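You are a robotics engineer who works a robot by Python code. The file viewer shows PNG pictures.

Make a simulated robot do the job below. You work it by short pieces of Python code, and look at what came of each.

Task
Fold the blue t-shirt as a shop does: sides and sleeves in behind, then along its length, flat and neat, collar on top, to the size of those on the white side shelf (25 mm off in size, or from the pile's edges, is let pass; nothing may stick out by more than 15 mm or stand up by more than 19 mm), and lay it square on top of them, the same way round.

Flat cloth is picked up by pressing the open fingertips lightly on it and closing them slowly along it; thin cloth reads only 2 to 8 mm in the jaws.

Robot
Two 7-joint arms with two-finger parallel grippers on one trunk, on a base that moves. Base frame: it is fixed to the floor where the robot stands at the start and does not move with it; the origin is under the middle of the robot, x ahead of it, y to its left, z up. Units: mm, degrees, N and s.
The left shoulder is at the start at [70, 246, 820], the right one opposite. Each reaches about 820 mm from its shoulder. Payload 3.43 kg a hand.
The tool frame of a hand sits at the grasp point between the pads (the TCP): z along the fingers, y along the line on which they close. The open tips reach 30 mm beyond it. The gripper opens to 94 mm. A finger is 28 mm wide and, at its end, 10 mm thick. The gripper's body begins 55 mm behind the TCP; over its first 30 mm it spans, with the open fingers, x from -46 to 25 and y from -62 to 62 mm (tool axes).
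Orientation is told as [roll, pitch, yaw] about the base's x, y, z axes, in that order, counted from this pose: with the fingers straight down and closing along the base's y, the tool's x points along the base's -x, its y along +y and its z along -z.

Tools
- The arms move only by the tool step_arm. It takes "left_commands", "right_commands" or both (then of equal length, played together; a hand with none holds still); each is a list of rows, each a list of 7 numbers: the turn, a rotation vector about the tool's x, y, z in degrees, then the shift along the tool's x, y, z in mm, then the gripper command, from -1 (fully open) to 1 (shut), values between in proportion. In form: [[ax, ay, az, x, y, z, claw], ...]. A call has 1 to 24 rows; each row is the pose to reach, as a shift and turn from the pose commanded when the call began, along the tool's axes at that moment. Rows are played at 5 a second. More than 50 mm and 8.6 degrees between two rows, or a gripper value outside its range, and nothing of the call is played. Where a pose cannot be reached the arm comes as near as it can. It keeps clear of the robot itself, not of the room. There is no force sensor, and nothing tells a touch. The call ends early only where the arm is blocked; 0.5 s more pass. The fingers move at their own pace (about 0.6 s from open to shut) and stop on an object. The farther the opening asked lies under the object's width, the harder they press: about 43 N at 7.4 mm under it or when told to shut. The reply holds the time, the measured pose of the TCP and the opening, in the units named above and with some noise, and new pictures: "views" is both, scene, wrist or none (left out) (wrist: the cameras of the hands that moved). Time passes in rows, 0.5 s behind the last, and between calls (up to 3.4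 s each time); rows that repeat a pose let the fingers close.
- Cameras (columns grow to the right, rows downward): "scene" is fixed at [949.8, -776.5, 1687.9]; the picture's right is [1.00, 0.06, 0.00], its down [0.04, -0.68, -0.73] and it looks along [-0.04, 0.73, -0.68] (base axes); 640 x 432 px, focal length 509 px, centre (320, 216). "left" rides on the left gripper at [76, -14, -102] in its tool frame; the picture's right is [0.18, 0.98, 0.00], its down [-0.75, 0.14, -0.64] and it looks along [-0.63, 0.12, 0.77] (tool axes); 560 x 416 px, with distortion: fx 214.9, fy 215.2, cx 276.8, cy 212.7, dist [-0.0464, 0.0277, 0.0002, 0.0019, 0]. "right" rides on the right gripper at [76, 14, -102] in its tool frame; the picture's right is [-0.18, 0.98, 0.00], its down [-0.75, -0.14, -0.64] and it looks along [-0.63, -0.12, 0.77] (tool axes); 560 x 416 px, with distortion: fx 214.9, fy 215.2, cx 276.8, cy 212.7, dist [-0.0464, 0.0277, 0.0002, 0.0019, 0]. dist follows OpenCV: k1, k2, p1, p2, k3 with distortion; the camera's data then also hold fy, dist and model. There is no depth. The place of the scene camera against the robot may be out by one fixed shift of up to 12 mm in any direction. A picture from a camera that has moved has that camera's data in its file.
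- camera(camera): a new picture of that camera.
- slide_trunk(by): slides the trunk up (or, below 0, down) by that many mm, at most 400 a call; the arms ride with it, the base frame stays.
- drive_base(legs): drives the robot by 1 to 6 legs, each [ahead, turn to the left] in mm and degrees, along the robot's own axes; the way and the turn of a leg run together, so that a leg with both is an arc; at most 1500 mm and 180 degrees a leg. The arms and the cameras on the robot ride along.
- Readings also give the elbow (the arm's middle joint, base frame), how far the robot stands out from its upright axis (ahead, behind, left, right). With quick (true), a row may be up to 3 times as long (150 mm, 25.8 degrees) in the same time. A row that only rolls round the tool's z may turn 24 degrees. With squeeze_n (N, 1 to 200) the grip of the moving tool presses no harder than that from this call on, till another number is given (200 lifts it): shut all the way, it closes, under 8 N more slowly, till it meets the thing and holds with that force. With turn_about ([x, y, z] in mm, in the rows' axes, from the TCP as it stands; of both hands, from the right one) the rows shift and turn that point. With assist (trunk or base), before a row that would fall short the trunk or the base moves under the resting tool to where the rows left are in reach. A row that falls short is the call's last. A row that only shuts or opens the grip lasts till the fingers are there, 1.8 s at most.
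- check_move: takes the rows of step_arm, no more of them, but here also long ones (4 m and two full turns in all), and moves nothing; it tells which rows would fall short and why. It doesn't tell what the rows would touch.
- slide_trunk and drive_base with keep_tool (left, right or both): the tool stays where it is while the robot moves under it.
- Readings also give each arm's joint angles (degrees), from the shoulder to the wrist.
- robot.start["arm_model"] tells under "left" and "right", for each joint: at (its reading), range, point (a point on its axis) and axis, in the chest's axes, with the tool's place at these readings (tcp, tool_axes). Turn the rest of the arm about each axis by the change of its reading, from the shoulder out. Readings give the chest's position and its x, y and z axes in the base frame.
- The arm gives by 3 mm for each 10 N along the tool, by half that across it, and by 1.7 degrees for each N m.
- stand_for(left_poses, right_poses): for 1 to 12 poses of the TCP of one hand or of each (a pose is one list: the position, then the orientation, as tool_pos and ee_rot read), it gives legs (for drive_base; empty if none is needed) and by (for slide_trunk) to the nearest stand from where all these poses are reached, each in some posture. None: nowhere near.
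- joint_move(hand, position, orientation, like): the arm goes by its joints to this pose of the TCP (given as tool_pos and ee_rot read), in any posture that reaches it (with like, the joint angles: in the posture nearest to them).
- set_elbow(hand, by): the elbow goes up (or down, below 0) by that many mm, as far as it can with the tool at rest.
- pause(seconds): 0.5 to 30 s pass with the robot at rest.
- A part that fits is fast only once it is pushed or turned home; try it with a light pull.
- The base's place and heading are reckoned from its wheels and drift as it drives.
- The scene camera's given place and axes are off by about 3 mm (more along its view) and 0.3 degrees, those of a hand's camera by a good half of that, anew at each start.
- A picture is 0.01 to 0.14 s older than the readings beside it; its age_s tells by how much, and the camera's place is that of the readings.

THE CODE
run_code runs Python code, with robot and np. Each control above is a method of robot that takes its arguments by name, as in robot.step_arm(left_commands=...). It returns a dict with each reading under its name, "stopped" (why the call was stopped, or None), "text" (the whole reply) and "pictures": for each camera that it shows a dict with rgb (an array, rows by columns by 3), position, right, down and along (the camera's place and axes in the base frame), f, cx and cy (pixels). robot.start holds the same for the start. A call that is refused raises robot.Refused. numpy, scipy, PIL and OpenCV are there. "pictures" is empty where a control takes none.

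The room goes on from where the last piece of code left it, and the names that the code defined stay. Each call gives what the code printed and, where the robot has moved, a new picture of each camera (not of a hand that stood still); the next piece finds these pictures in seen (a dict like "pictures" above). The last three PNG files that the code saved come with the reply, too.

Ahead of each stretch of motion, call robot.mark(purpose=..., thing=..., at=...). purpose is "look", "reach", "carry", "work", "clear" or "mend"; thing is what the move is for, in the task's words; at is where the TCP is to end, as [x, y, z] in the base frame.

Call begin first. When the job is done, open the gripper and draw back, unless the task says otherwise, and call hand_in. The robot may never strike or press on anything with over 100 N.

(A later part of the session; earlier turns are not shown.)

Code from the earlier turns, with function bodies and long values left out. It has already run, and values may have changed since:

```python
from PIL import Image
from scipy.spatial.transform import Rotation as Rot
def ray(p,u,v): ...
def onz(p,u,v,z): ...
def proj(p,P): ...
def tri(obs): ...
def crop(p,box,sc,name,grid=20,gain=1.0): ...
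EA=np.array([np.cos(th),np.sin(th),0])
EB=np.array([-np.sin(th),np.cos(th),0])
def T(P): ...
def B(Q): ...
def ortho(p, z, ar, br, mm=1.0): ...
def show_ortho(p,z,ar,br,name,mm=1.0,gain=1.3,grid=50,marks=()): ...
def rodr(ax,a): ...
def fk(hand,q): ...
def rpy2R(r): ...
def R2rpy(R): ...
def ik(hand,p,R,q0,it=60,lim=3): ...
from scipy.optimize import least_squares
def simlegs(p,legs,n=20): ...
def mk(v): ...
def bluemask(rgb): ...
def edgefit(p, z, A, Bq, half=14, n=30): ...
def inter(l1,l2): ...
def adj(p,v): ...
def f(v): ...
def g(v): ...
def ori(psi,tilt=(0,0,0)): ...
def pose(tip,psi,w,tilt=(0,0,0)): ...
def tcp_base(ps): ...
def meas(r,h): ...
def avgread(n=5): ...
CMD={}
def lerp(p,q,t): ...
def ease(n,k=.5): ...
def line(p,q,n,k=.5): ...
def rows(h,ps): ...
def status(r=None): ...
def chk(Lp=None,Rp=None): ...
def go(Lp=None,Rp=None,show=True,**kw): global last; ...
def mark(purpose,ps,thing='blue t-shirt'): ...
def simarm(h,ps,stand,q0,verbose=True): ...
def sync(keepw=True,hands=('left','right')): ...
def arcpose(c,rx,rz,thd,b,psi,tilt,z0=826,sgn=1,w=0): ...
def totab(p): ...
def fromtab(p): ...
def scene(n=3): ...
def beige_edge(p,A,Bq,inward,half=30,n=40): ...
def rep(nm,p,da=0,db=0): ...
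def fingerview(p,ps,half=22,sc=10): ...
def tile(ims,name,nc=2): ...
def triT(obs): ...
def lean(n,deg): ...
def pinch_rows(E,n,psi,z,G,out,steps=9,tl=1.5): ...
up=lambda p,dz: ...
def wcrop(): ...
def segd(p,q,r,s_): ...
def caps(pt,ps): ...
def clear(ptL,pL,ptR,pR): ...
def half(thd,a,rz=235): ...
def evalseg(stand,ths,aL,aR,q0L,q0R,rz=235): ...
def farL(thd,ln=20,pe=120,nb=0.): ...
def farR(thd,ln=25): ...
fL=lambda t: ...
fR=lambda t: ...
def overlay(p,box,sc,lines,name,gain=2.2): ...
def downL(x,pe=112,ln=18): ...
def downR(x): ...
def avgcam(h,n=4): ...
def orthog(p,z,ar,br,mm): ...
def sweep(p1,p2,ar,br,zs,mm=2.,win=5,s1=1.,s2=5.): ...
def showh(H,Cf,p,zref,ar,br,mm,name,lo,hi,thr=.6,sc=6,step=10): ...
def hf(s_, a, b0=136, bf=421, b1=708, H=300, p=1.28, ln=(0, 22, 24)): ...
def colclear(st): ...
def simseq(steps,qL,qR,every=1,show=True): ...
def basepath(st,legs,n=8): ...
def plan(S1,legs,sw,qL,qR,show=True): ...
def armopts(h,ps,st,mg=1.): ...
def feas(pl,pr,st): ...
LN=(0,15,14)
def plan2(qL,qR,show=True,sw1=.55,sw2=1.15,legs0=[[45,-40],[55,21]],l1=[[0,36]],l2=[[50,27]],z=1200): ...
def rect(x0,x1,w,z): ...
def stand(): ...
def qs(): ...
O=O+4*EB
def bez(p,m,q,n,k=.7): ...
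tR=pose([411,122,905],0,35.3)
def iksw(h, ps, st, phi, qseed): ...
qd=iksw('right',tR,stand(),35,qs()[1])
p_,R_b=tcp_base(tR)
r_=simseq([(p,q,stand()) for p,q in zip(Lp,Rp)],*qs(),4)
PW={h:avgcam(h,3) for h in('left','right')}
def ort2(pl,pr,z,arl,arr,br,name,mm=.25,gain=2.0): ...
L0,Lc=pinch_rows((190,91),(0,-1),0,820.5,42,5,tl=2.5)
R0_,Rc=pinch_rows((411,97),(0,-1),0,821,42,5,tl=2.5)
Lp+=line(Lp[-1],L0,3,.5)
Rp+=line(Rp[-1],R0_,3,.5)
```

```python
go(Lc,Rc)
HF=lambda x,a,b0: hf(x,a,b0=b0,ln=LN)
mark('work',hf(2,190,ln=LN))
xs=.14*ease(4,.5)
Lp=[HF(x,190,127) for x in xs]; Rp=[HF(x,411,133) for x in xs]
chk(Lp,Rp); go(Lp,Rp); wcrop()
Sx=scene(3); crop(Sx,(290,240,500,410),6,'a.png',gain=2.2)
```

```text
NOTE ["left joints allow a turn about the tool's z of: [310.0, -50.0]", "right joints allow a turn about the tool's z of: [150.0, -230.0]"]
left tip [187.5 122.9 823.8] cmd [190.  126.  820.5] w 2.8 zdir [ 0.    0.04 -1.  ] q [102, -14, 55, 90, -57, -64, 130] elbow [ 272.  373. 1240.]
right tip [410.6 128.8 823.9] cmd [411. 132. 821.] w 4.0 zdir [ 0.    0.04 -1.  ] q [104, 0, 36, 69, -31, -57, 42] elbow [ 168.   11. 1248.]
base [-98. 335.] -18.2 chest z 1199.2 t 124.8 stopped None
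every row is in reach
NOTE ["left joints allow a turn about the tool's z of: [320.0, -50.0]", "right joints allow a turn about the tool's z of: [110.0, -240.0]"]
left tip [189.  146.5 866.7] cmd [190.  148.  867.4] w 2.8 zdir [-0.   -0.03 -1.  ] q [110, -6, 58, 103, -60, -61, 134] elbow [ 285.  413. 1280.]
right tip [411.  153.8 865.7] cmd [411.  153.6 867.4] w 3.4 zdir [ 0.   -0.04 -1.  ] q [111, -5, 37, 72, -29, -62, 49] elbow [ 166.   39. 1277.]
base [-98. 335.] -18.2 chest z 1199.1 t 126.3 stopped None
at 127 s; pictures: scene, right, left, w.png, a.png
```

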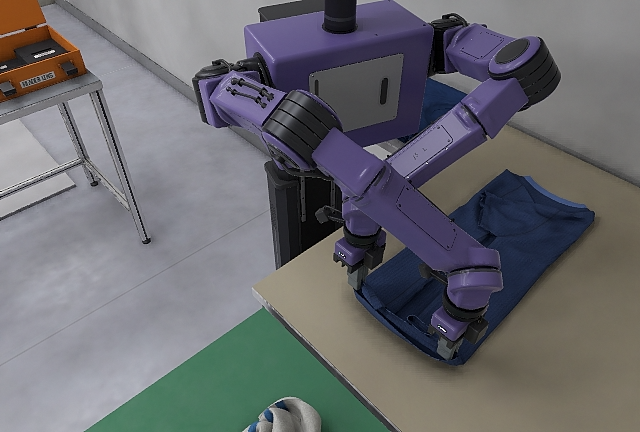

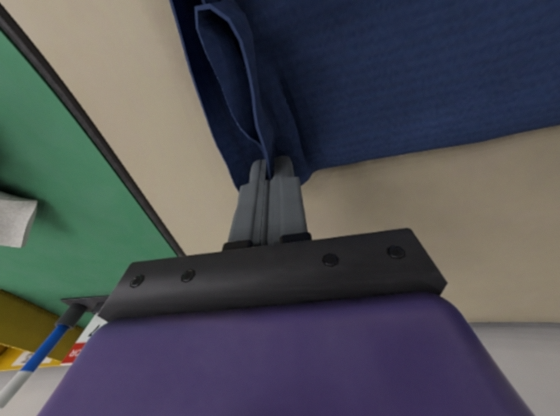

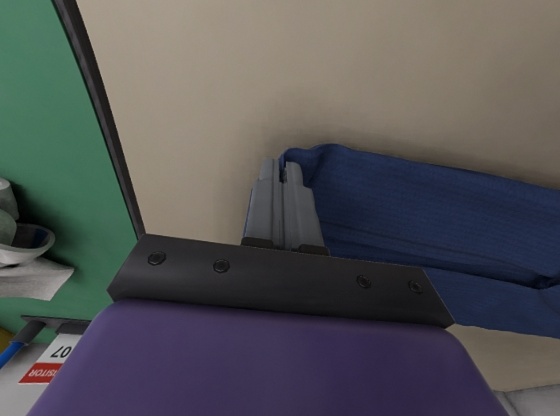

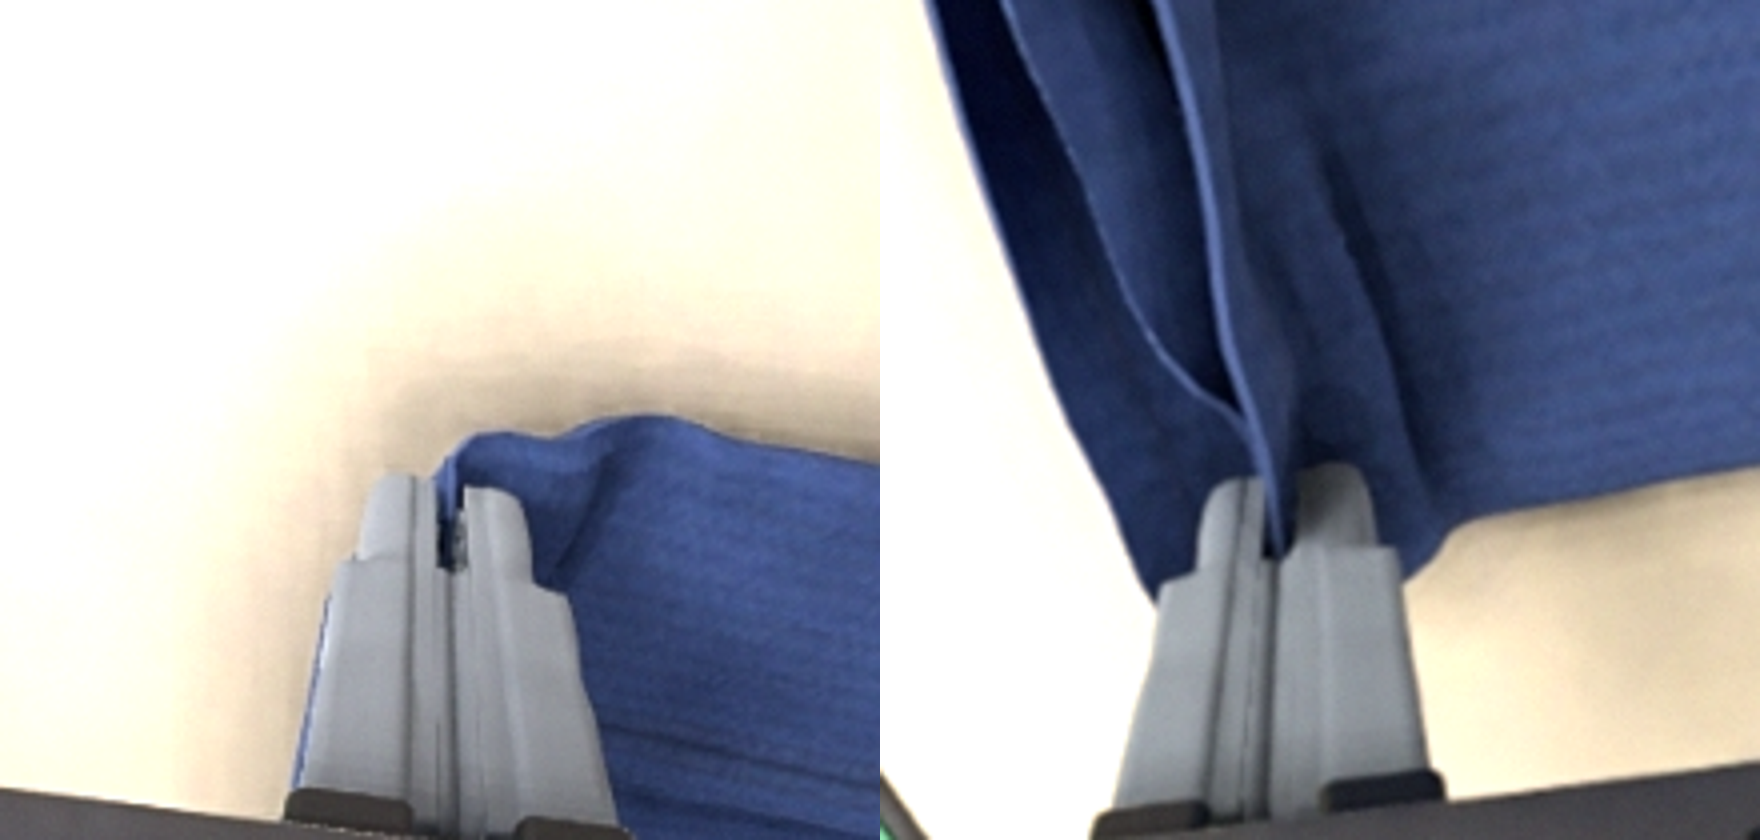

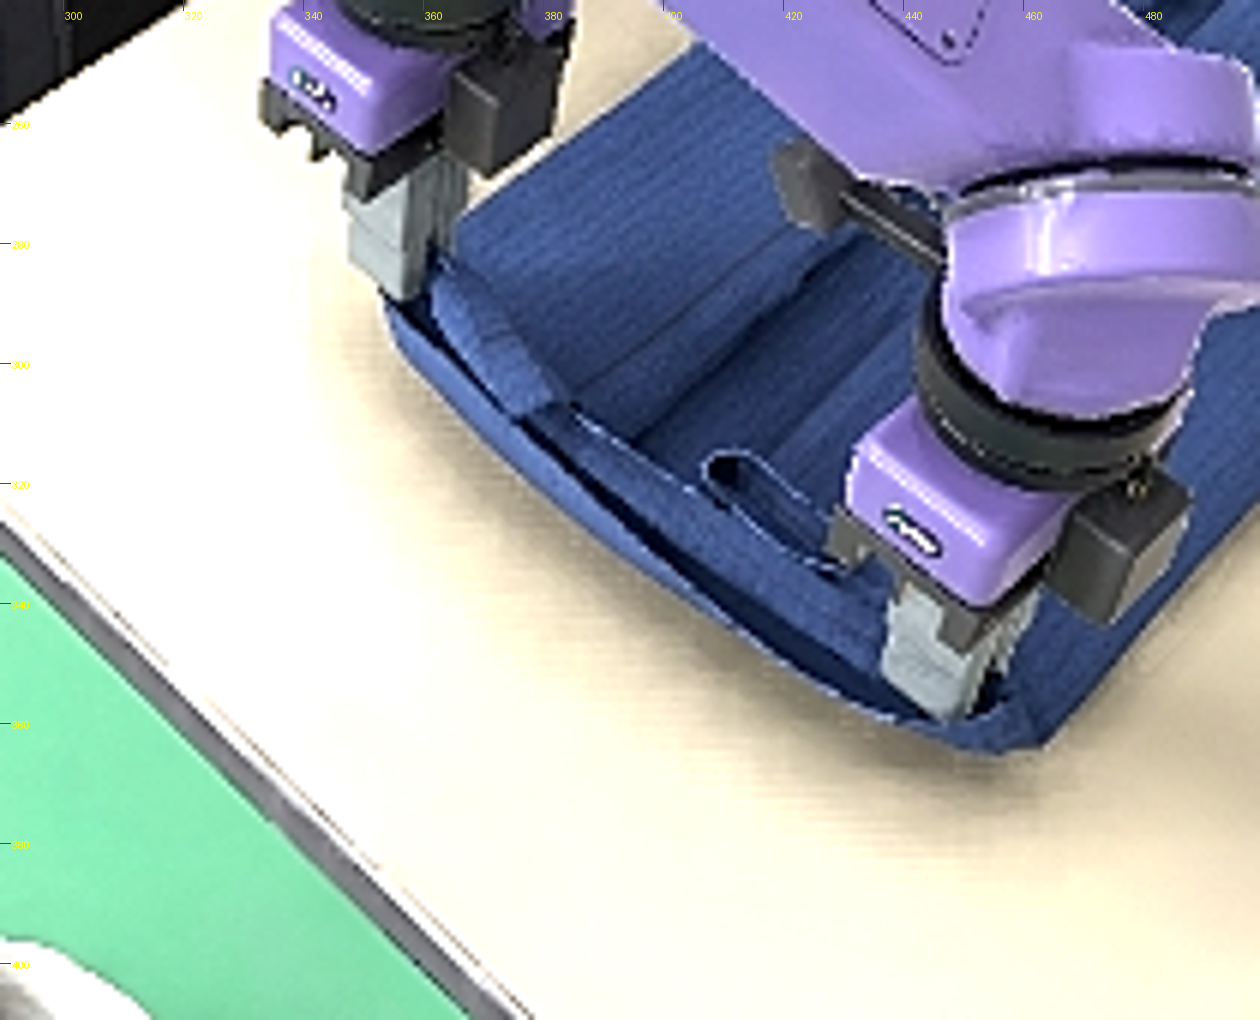

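```python
xs=.14+(.52-.14)*ease(8,.6)
Lp=[HF(x,190-7*min(1,(i+1)/3),127) for i,x in enumerate(xs)]; Rp=[HF(x,411+7*min(1,(i+1)/3),133) for i,x in enumerate(xs)]
r_=simseq([(p,q,stand()) for p,q in zip(Lp,Rp)],*qs(),4)
chk(Lp,Rp); go(Lp,Rp)
Sx=scene(3); crop(Sx,(330,130,620,400),5,'a.png',gain=2.2)
```

```text
0 [188. 154. 877.] [ -98  335  -18 1199] e0/0 d43 w350 c98 [112, -4, 58, 107, -61, -60, 135] [112, -6, 37, 72, -28, -63, 50]
4 [183. 215. 958.] [ -98  335  -18 1199] e0/0 d39 w350 c98 [124, 13, 63, 126, -57, -61, 136] [119, -14, 43, 68, -19, -76, 58]
7 [ 183.  259. 1004.] [ -98  335  -18 1199] e0/0 d34 w322 c98 [131, 25, 65, 136, -52, -64, 133] [122, -19, 46, 61, -13, -86, 64]
every row is in reach
NOTE ["left joints allow a turn about the tool's z of: [360.0, -100.0]", "right joints allow a turn about the tool's z of: [20.0, -280.0]"]
left tip [ 180.7  258.4 1003. ] cmd [ 183.   259.  1003.5] w 2.8 zdir [ 0.   -0.14 -0.99] q [131, 24, 65, 135, -52, -64, 133] elbow [ 276.  572. 1369.]
right tip [ 419.4  262.  1004.7] cmd [ 418.   262.4 1003.5] w 3.4 zdir [-0.   -0.14 -0.99] q [120, -18, 49, 59, -16, -89, 66] elbow [ 152.  110. 1316.]
base [-98. 335.] -18.2 chest z 1200.1 t 128.7 stopped None
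at 129 s; pictures: scene, right, left, a.png
```

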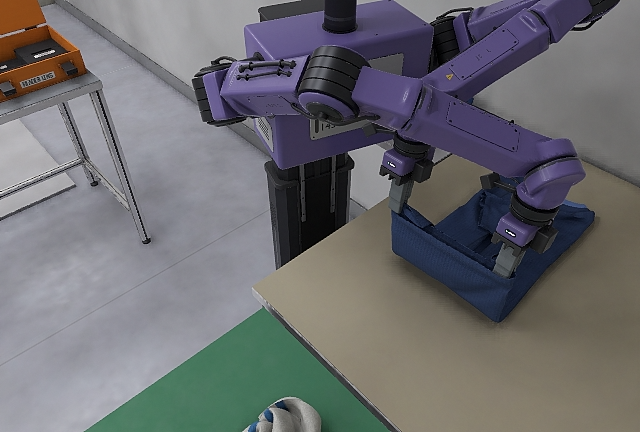

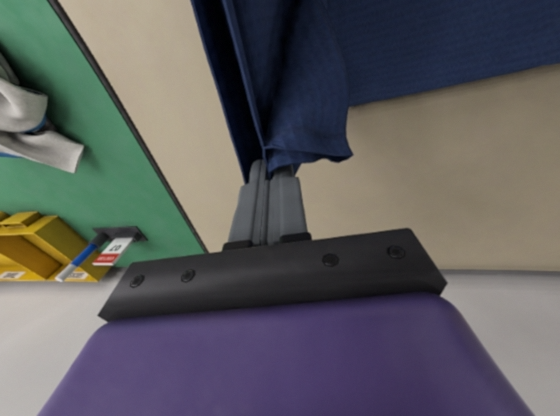

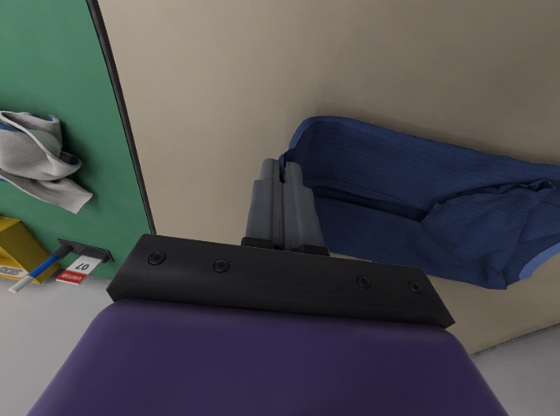

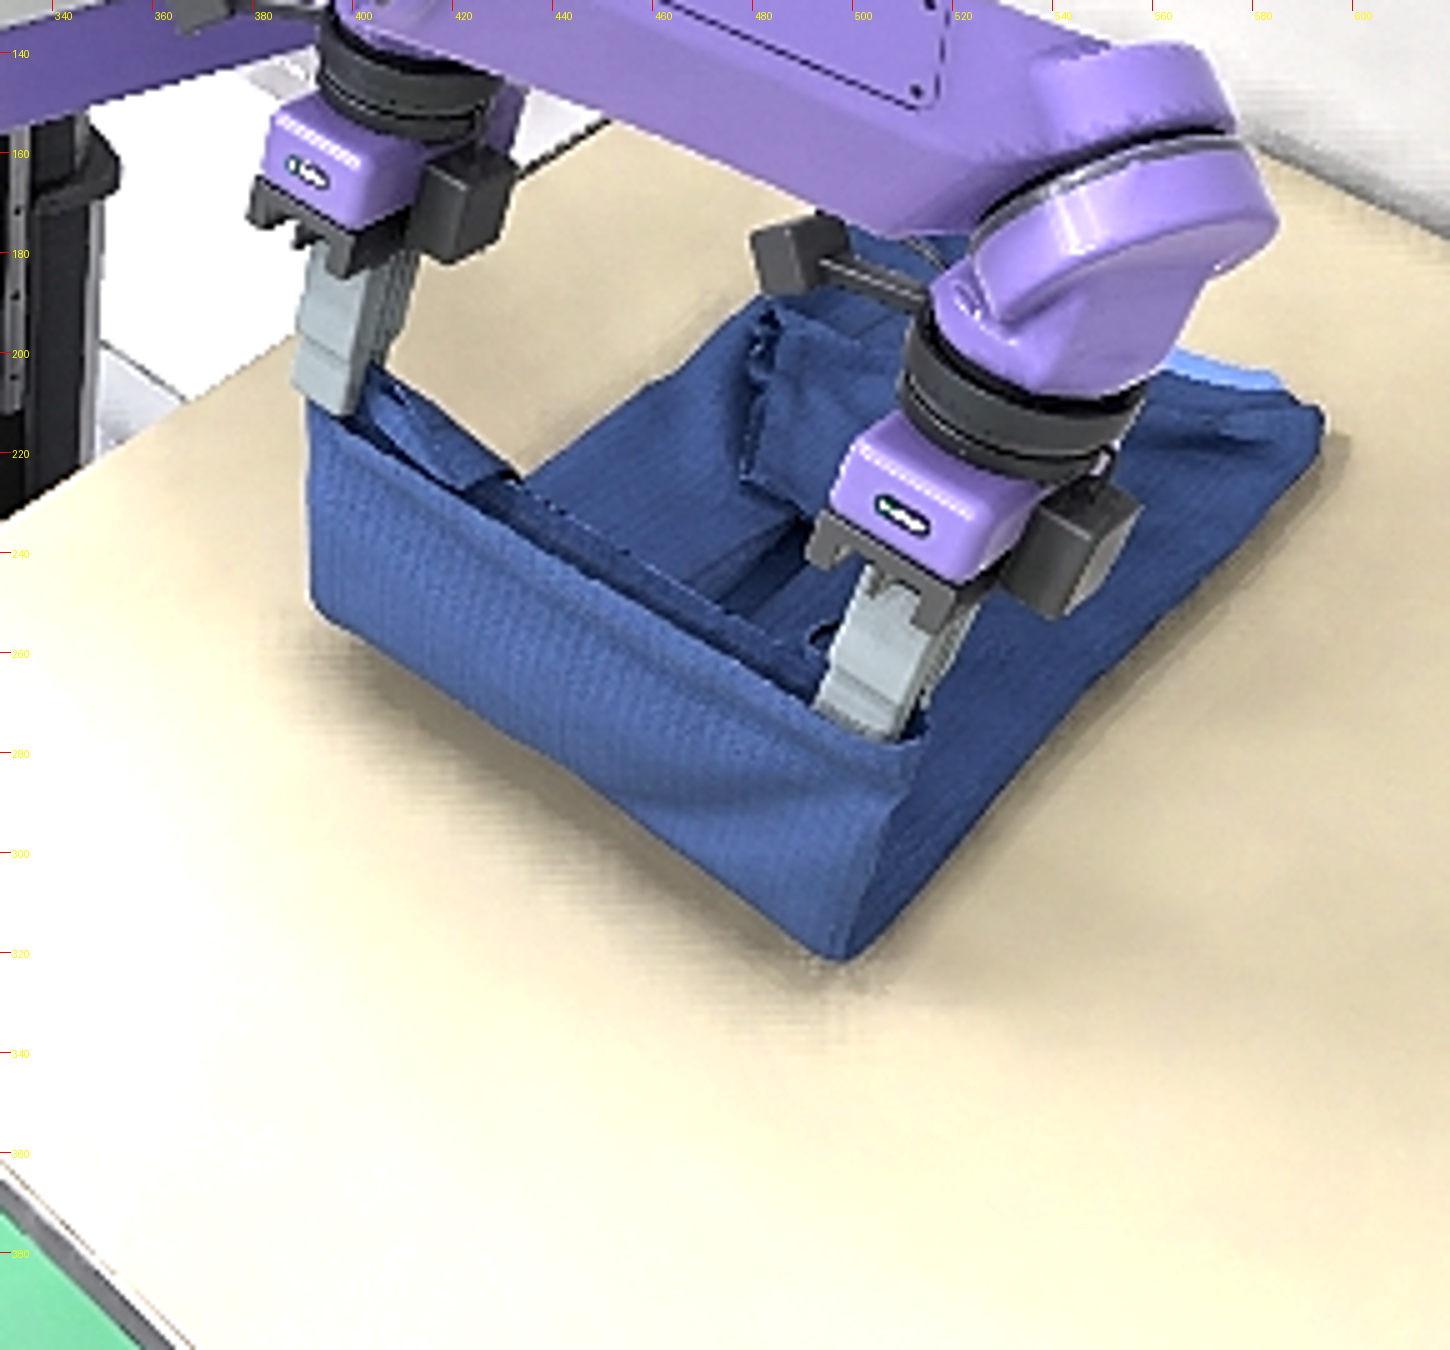

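```python
last=robot.drive_base(legs=[[0,36]],keep_tool='both'); print(last['text'].split('\n')[-1:]); status()
Sx=scene(3); tile([fingerview(Sx,meas(last,'left')),fingerview(Sx,meas(last,'right'))],'a.png')
```

```text
['chest axes: [[0.8967, -0.4427, -0.0002], [0.4427, 0.8967, 0.0004], [0.0, -0.0004, 1.0]]']
left tip [ 180.5  257.9 1003.2] cmd [ 183.   259.  1003.5] w 2.8 zdir [-0.   -0.13 -0.99] q [118, -8, 79, 106, -46, -73, 110] elbow [ 150.  603. 1325.]
right tip [ 418.2  260.1 1004. ] cmd [ 418.   262.4 1003.5] w 3.4 zdir [-0.01 -0.14 -0.99] q [146, 24, 24, 108, -28, -70, 76] elbow [ 239.   76. 1405.]
base [-100.  336.] 17.9 chest z 1200.3 t 135.9 stopped None
at 136 s; pictures: scene, a.png
```

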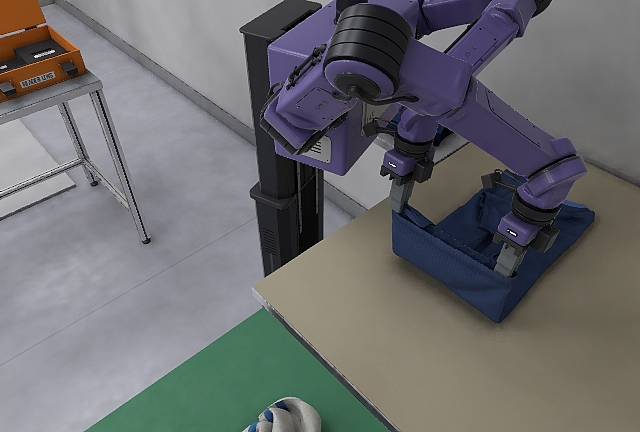

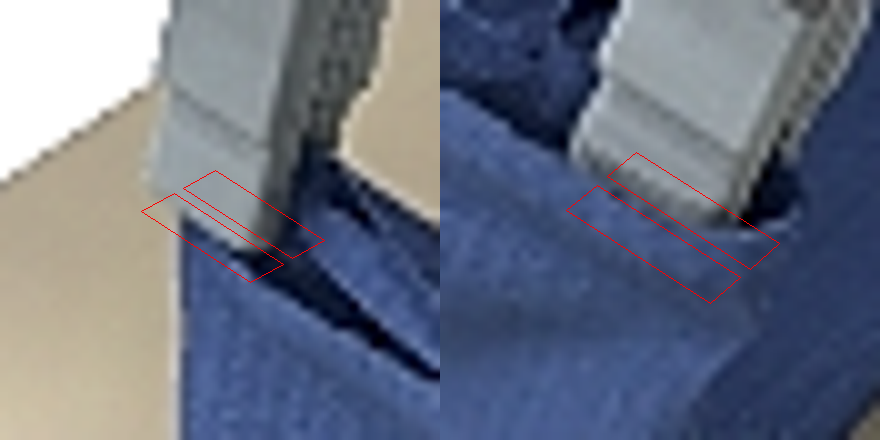

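```python
sync()
def HL(x): return hf(x,183-2*max(0,x-1),b0=127,bf=419,b1=705,H=298,ln=LN)
def HR(x): return hf(x,418-8*max(0,x-1),b0=133,bf=419,b1=705,H=298,ln=LN)
xs=.52+(1.15-.52)*ease(10,.6)
Lp=[HL(x) for x in xs]; Rp=[HR(x) for x in xs]
steps=[(p,q,stand()) for p,q in zip(Lp,Rp)]
bp=basepath(stand(),[[45,26]],4); steps+=[(Lp[-1],Rp[-1],st) for st in bp]+[(HL(x),HR(x),bp[-1]) for x in np.linspace(1.15,2,9)[1:]]
r_=simseq(steps,*qs(),2); chk(Lp,Rp)
```

```text
0 [ 183.  271. 1014.] [-100  336   18 1200] e0/0 d71 w275 c116 [118, -4, 80, 109, -45, -74, 109] [146, 22, 25, 107, -26, -72, 78]
2 [ 183.  314. 1053.] [-100  336   18 1200] e0/0 d71 w221 c116 [120, 7, 83, 116, -41, -77, 106] [146, 16, 30, 100, -17, -80, 81]
4 [ 183.  370. 1094.] [-100  336   18 1200] e0/0 d71 w157 c116 [122, 21, 86, 122, -35, -82, 102] [144, 7, 34, 88, -7, -91, 85]
6 [ 183.  422. 1120.] [-100  336   18 1200] e0/0 d71 w108 c116 [122, 34, 87, 126, -30, -87, 97] [140, -2, 37, 74, 2, -102, 89]
8 [ 183.  458. 1106.] [-100  336   18 1200] e0/0 d70 w81 c116 [120, 41, 85, 129, -31, -88, 93] [136, -8, 37, 66, 3, -104, 91]
10 [ 183.  470. 1099.] [ -90  340   24 1200] e0/0 d70 w79 c91 [118, 36, 86, 126, -32, -88, 89] [140, -1, 34, 78, 1, -98, 93]
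12 [ 183.  470. 1099.] [ -71  352   37 1200] e0/0 d70 w94 c42 [116, 20, 90, 119, -32, -87, 84] [154, 13, 25, 100, -4, -91, 96]
14 [ 182.  505. 1076.] [ -62  359   44 1200] e0/0 d70 w82 c20 [112, 19, 89, 117, -35, -88, 78] [155, 16, 21, 105, -7, -86, 99]
16 [ 182.  577. 1018.] [ -62  359   44 1200] e0/0 d68 w49 c20 [104, 29, 83, 119, -43, -88, 69] [139, 7, 25, 92, -7, -82, 100]
18 [182. 643. 950.] [ -62  359   44 1200] e0/0 d67 w32 c20 [95, 36, 79, 116, -53, -86, 58] [123, -1, 26, 75, -7, -81, 101]
20 [181. 691. 882.] [ -62  359   44 1200] e0/0 d66 w29 c20 [87, 39, 76, 109, -60, -83, 47] [107, -8, 26, 54, -6, -83, 101]
21 [181. 705. 852.] [ -62  359   44 1200] e0/0 d65 w30 c20 [84, 39, 75, 106, -64, -81, 44] [99, -11, 25, 45, -6, -85, 100]
every row is in reach
at 136 s; pictures: scene
```

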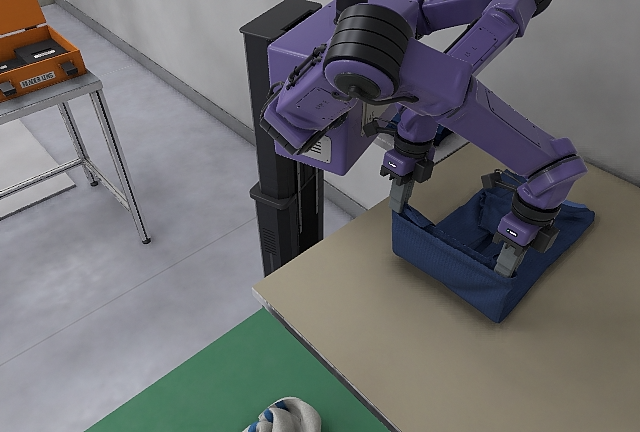

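```python
go(Lp,Rp)
last=robot.drive_base(legs=[[42,26]],keep_tool='both'); print(last['text'].split('\n')[-1:]); status()
Sx=scene(3); crop(Sx,(400,40,640,380),4,'a.png',gain=2.2)
```

```text
NOTE ["left joints allow a turn about the tool's z of: [320.0, -130.0]", "right joints allow a turn about the tool's z of: [40.0, -320.0]"]
left tip [ 181.2  470.8 1099.8] cmd [ 182.7  469.8 1099.3] w 3.1 zdir [-0.   -0.26 -0.97] q [120, 44, 84, 130, -32, -88, 92] elbow [  27.  824. 1308.]
right tip [ 416.3  471.9 1099.8] cmd [ 416.8  469.8 1099.3] w 3.4 zdir [-0.   -0.26 -0.97] q [134, -11, 37, 63, 5, -105, 92] elbow [ 228.  257. 1377.]
base [-100.  336.] 17.9 chest z 1199.0 t 138.7 stopped None
['chest axes: [[1.0, -0.0025, 0.0001], [0.0025, 1.0, 0.0002], [-0.0001, -0.0002, 1.0]]']
left tip [ 181.7  469.9 1098.2] cmd [ 182.7  469.8 1099.3] w 3.1 zdir [-0.   -0.25 -0.97] q [115, 13, 91, 114, -31, -88, 81] elbow [ -26.  790. 1323.]
right tip [ 416.6  472.  1099.7] cmd [ 416.8  469.8 1099.3] w 3.4 zdir [-0.   -0.26 -0.97] q [162, 19, 18, 109, -6, -89, 98] elbow [ 297.  251. 1454.]
base [-66. 361.] 43.7 chest z 1198.7 t 143.7 stopped None
at 144 s; pictures: scene, right, left, a.png
```

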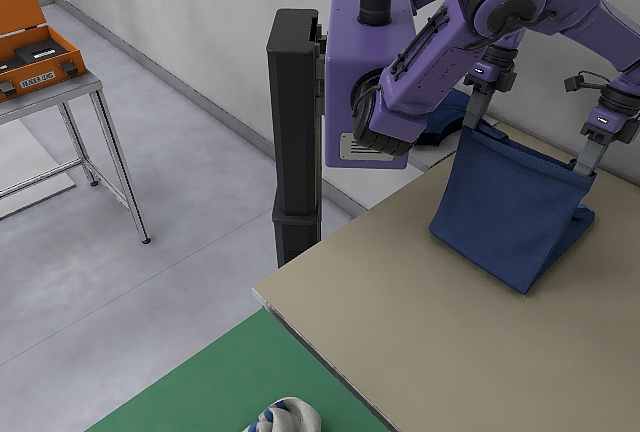

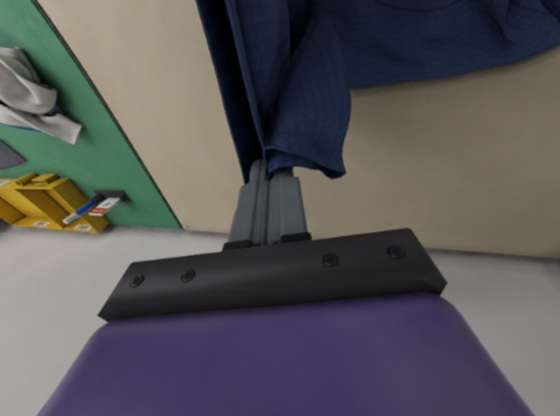

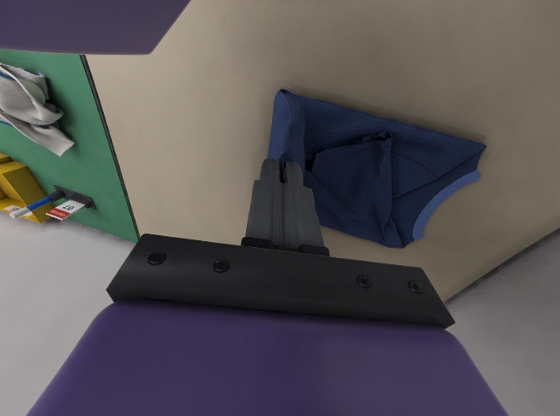

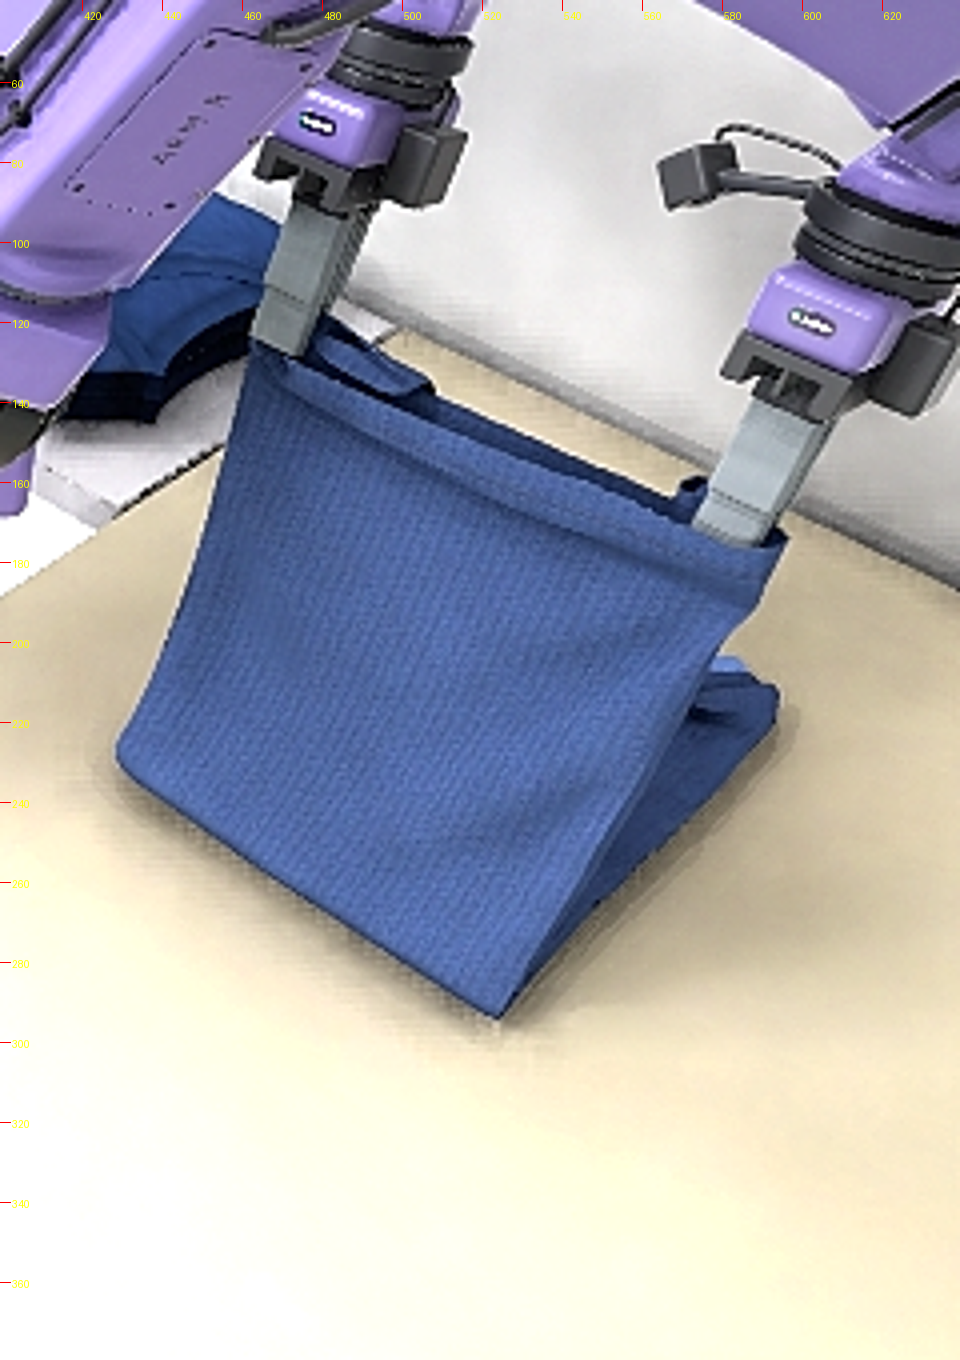

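```python
for nm,u in(('near',(429,229)),('far',(523.5,293.5))): print(nm,T(onz(Sx,*u,828)).round(0))
PL_=avgcam('left',2); rep('L',PL_); 
show_ortho(PL_,830,(100,480),(330,830),'b.png',gain=2.2,mm=.5,grid=25)
last=robot.set_elbow(hand='left',by=90); status(); sync()
xs=1.15+(1.8-1.15)*ease(10,.6)
Lp=[HL(x) for x in xs]; Rp=[HR(x) for x in xs]
r_=simseq([(p,q,stand()) for p,q in zip(Lp+[HL(2)],Rp+[HR(2)])],*qs(),2); chk(Lp,Rp)
```

```text
near [164. 423. 828.]
far [420. 413. 828.]
L | side b=-7.3 at a=454 slope -0.96 n31
left tip [ 182.1  470.2 1097.9] cmd [ 182.7  469.8 1099.3] w 3.1 zdir [-0.   -0.25 -0.97] q [140, 10, 74, 114, -14, -69, 58] elbow [ -59.  731. 1413.]
right tip [ 416.4  472.2 1099.7] cmd [ 416.8  469.8 1099.3] w 3.4 zdir [-0.   -0.26 -0.97] q [162, 19, 18, 109, -6, -89, 98] elbow [ 297.  251. 1454.]
base [-66. 361.] 43.6 chest z 1198.4 t 145.9 stopped None
0 [ 183.  482. 1092.] [ -66  361   44 1198] e0/0 d70 w153 c24 [139, 11, 72, 115, -15, -68, 57] [159, 18, 19, 108, -6, -88, 98]
2 [ 182.  524. 1062.] [ -66  361   44 1198] e0/0 d69 w129 c24 [136, 15, 67, 118, -20, -67, 53] [151, 13, 22, 101, -6, -85, 98]
4 [ 182.  579. 1016.] [ -66  361   44 1198] e0/0 d68 w101 c24 [131, 20, 59, 119, -28, -64, 47] [139, 7, 24, 91, -6, -82, 99]
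6 [182. 630. 964.] [ -66  361   44 1198] e0/0 d67 w78 c24 [125, 24, 53, 117, -36, -61, 40] [127, 0, 26, 78, -6, -81, 100]
8 [181. 664. 923.] [ -66  361   44 1198] e0/0 d66 w65 c24 [119, 25, 49, 113, -41, -59, 35] [117, -5, 25, 67, -6, -82, 100]
10 [181. 705. 852.] [ -66  361   44 1198] e0/0 d65 w52 c24 [110, 26, 45, 106, -48, -54, 28] [99, -12, 24, 44, -5, -86, 100]
every row is in reach
at 146 s; pictures: scene, b.png
```

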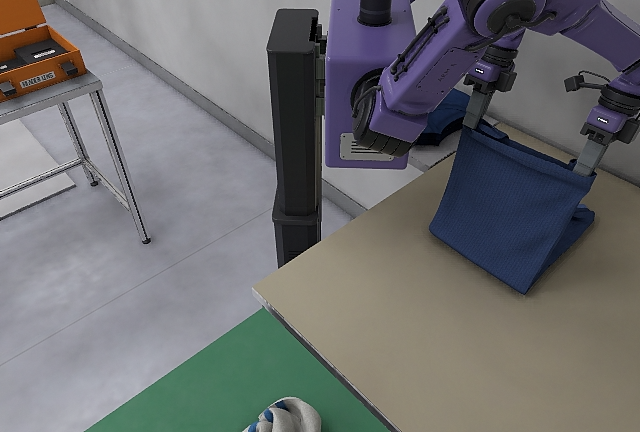

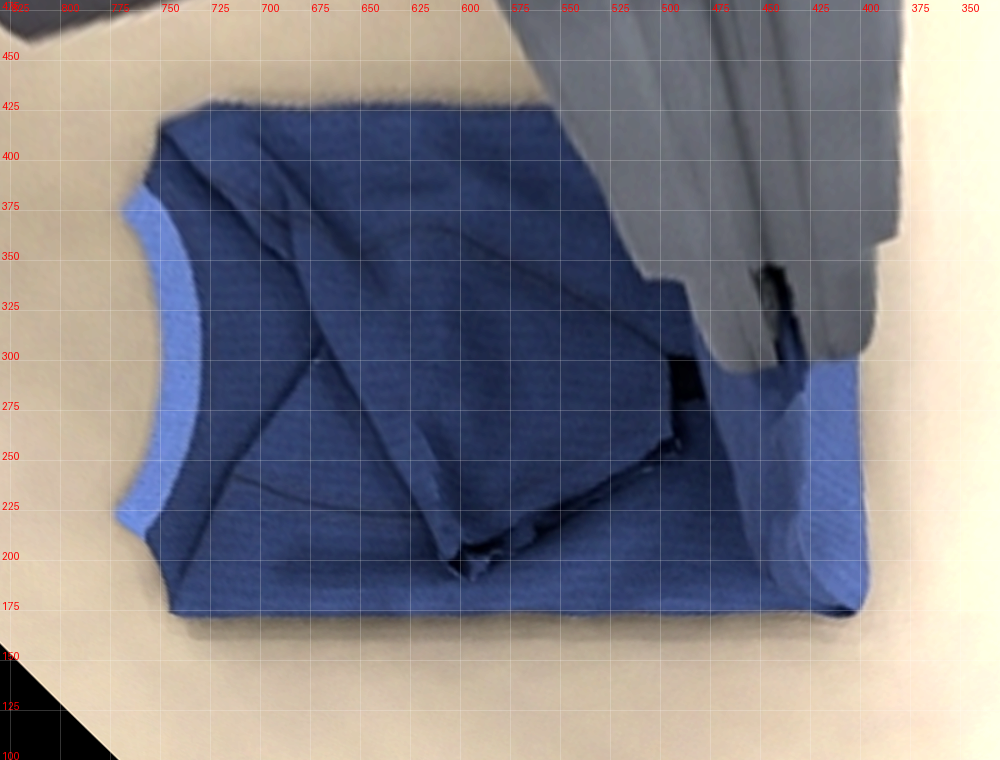

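```python
O=O+4*EA-6*EB; sync()
def HL(x): return hf(x,178+2*max(0,x-1),b0=127,bf=424,b1=718,H=298,ln=(0,15,18))
def HR(x): return hf(x,413-5*max(0,x-1),b0=133,bf=424,b1=718,H=298,ln=(0,15,18))
xs=1.15+(1.86-1.15)*ease(11,.6)
Lp=[HL(x) for x in xs]; Rp=[HR(x) for x in xs]
r_=simseq([(p,q,stand()) for p,q in zip(Lp+[HL(2)],Rp+[HR(2)])],*qs(),3); chk(Lp+[HL(2)],Rp+[HR(2)])
go(Lp,Rp)
Sx=scene(3); crop(Sx,(410,100,640,310),6,'a.png',gain=2.2)
show_ortho(Sx,832,(100,480),(350,830),'b.png',gain=2.2,mm=.5,grid=25)
```

```text
0 [ 178.  488. 1092.] [ -70  367   44 1198] e0/0 d70 w144 c28 [138, 12, 72, 116, -15, -68, 57] [159, 17, 19, 107, -5, -89, 98]
3 [ 179.  556. 1043.] [ -70  367   44 1198] e0/0 d68 w104 c28 [133, 19, 64, 118, -23, -66, 49] [145, 9, 23, 95, -5, -85, 99]
6 [179. 638. 967.] [ -70  367   44 1198] e0/0 d67 w65 c28 [123, 26, 54, 116, -34, -62, 38] [125, -2, 25, 74, -4, -85, 101]
9 [180. 690. 904.] [ -70  367   44 1198] e0/0 d65 w46 c28 [114, 29, 49, 109, -40, -60, 29] [108, -10, 24, 52, -2, -91, 102]
11 [180. 718. 852.] [ -70  367   44 1198] e0/0 d64 w38 c28 [107, 29, 47, 103, -43, -58, 23] [90, -16, 23, 25, 0, -101, 103]
every row is in reach
NOTE ["left joints allow a turn about the tool's z of: [220.0, -210.0]", "right joints allow a turn about the tool's z of: [80.0, -300.0]"]
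left tip [180.7 697.9 892.6] cmd [179.7 697.7 892.6] w 3.2 zdir [-0.   -0.3  -0.95] q [112, 28, 49, 107, -40, -60, 27] elbow [ -91.  850. 1282.]
right tip [408.7 698.5 892. ] cmd [408.7 697.7 892.6] w 3.4 zdir [ 0.   -0.3  -0.95] q [105, -11, 23, 48, -1, -92, 102] elbow [ 307.  476. 1246.]
base [-70. 367.] 43.6 chest z 1198.6 t 148.8 stopped None
at 149 s; pictures: scene, right, left, a.png, b.png
```

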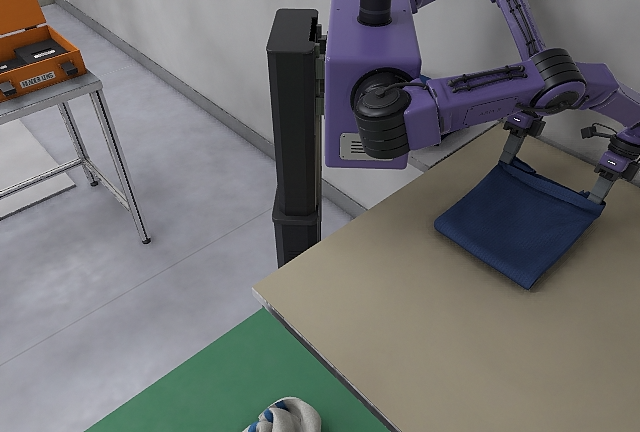

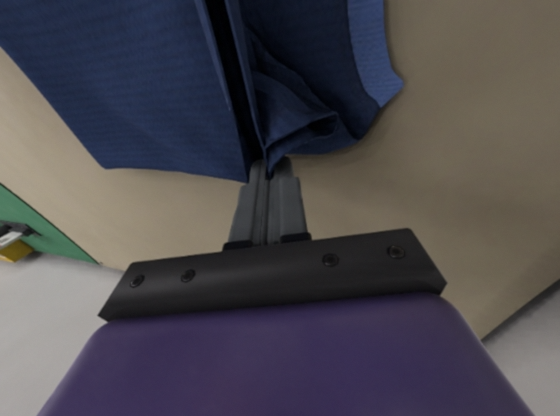

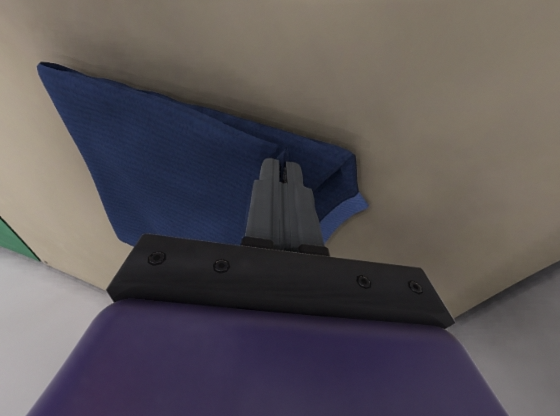

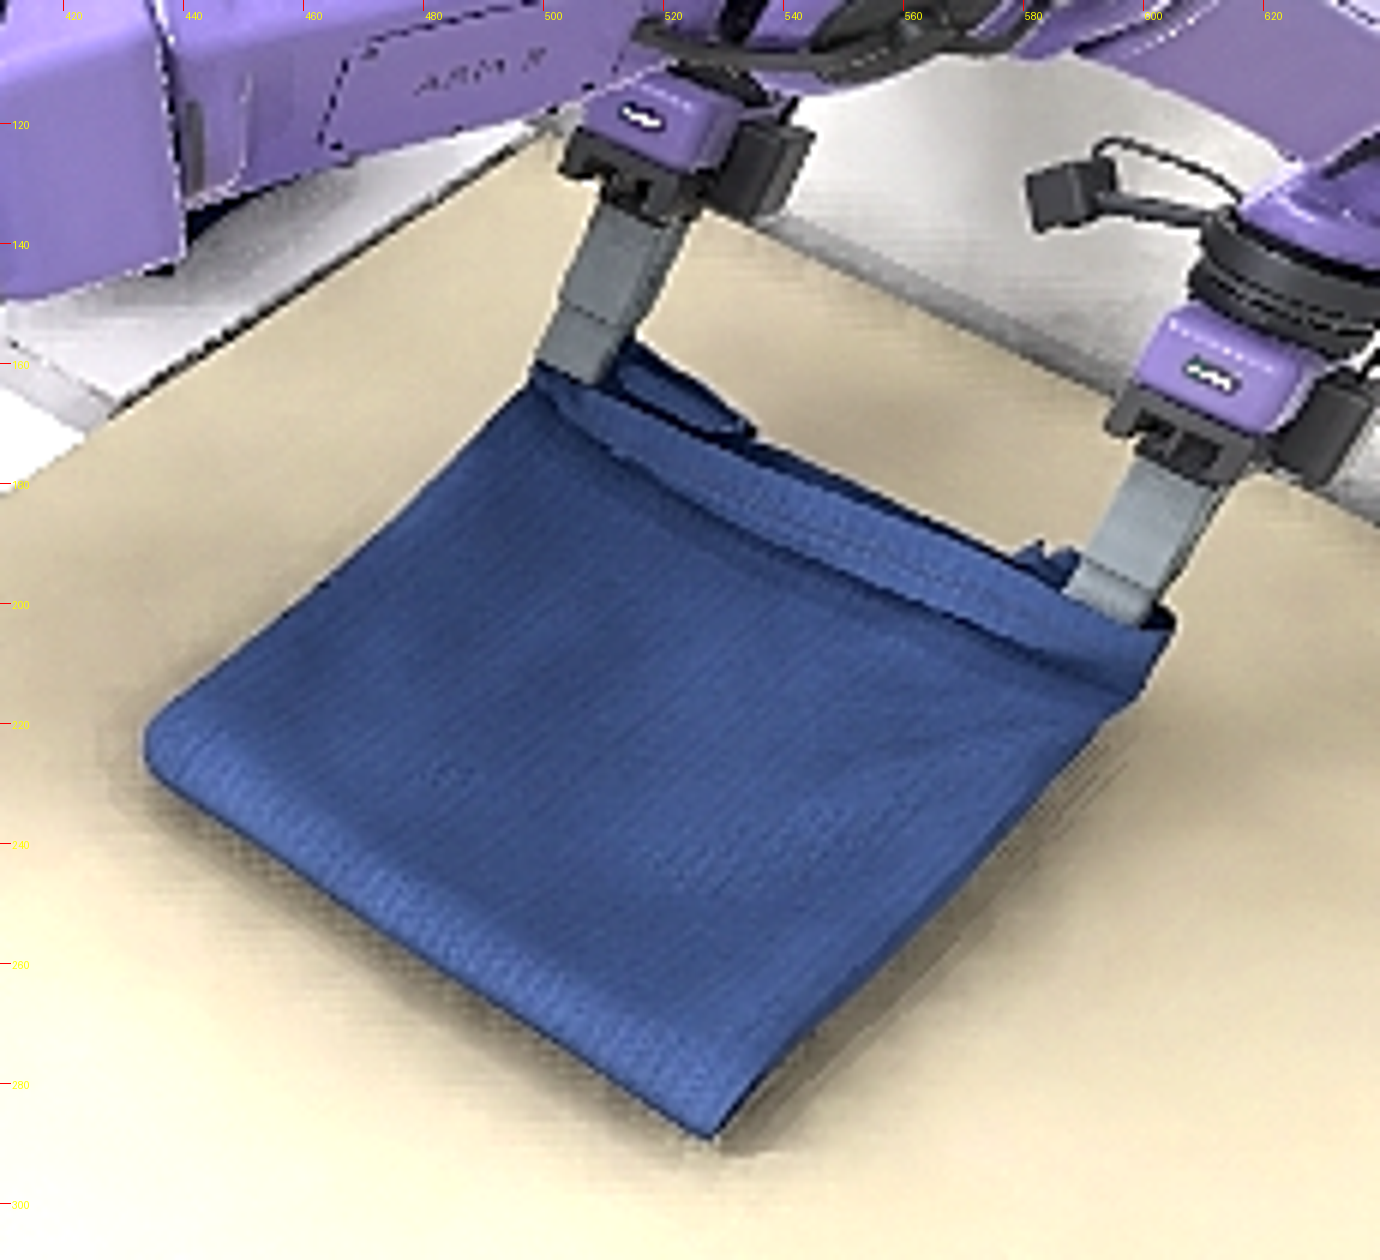

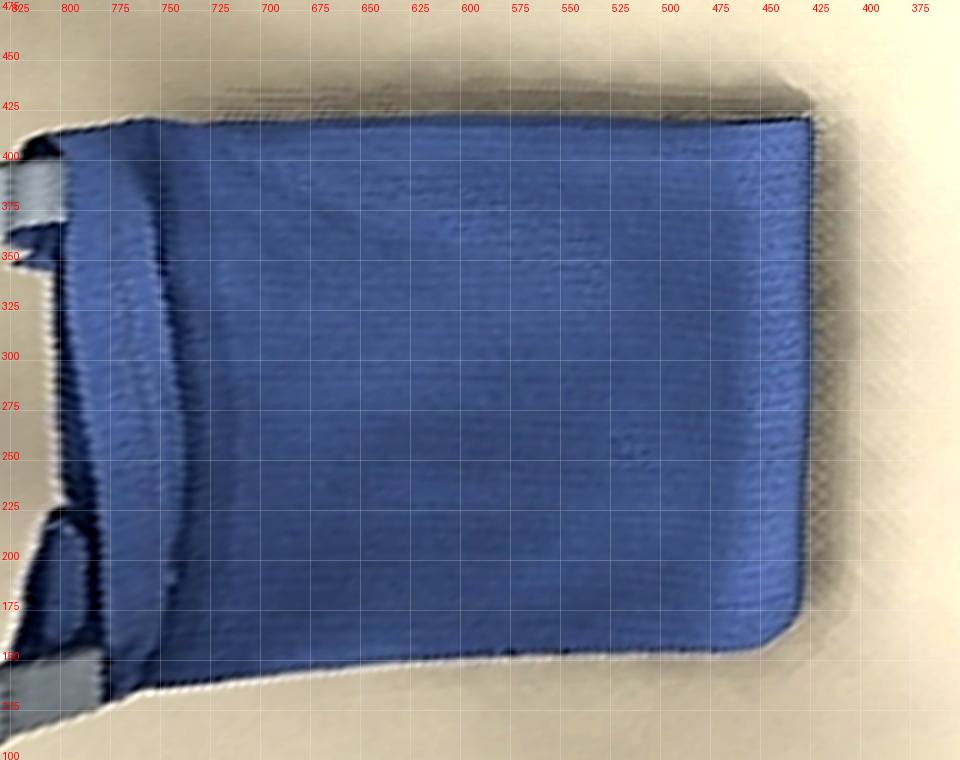

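```python
Lp=line(CMD['left'],pose([181,716,850],0,0,lean((0,1),17)),4,.6); Rp=line(CMD['right'],pose([407,716,850],0,0,lean((0,1),17)),4,.6)
go(Lp,Rp,show=False)
mark('clear',pose([190,640,980],0,36))
def rel(p):
    a=p[0][0]; o=line(p,pose([a,720,853],0,20,lean((0,1),16)),3,0); o+=[o[-1]]
    o+=line(o[-1],pose([a,746,868],0,24,lean((0,1),8)),3,0); o+=line(o[-1],pose([a,740,915],0,30,lean((0,1),3)),3,0); return o
Lp=rel(CMD['left']); Rp=rel(CMD['right'])
Lp+=line(Lp[-1],pose([188,620,975],0,36),5,.7); Rp+=line(Rp[-1],pose([402,620,975],0,36),5,.7)
r_=simseq([(p,q,stand()) for p,q in zip(Lp,Rp)],*qs(),3); chk(Lp,Rp)
go(Lp,Rp)
Sx=scene(5); crop(Sx,(410,100,640,310),6,'a.png',gain=2.2)
```

```text
NOTE ["left joints allow a turn about the tool's z of: [210.0, -210.0]", "right joints allow a turn about the tool's z of: [70.0, -290.0]"]
0 [181. 717. 851.] [ -70  367   44 1199] e0/0 d62 w42 c28 [108, 27, 46, 103, -44, -56, 24] [93, -15, 21, 31, 0, -95, 101]
3 [181. 720. 853.] [ -70  367   44 1199] e0/0 d62 w42 c28 [109, 27, 46, 103, -44, -56, 24] [94, -15, 22, 32, 0, -94, 101]
6 [181. 746. 868.] [ -70  367   44 1199] e0/0 d62 w52 c28 [114, 25, 43, 105, -49, -57, 30] [99, -13, 23, 39, -2, -83, 97]
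9 [181. 740. 915.] [ -70  367   44 1199] e0/0 d62 w67 c28 [123, 23, 43, 110, -47, -60, 36] [112, -9, 25, 56, -4, -73, 94]
12 [185. 664. 953.] [ -70  367   44 1199] e0/0 d54 w105 c28 [130, 15, 49, 116, -43, -60, 48] [130, 1, 24, 85, -9, -60, 91]
14 [188. 620. 975.] [ -70  367   44 1199] e0/0 d50 w131 c28 [134, 10, 53, 117, -39, -62, 54] [139, 7, 22, 97, -11, -56, 90]
every row is in reach
NOTE ["left joints allow a turn about the tool's z of: [280.0, -150.0]", "right joints allow a turn about the tool's z of: [110.0, -310.0]"]
left tip [187.  620.2 976.7] cmd [188. 620. 975.] w 35.9 zdir [-0.  0. -1.] q [133, 11, 54, 117, -39, -63, 54] elbow [ -50.  763. 1383.]
right tip [400.4 620.6 976.5] cmd [402. 620. 975.] w 35.7 zdir [ 0.  0. -1.] q [139, 7, 23, 97, -12, -56, 91] elbow [ 316.  364. 1398.]
base [-70. 367.] 43.6 chest z 1198.6 t 154.2 stopped None
at 154 s; pictures: scene, right, left, a.png
```

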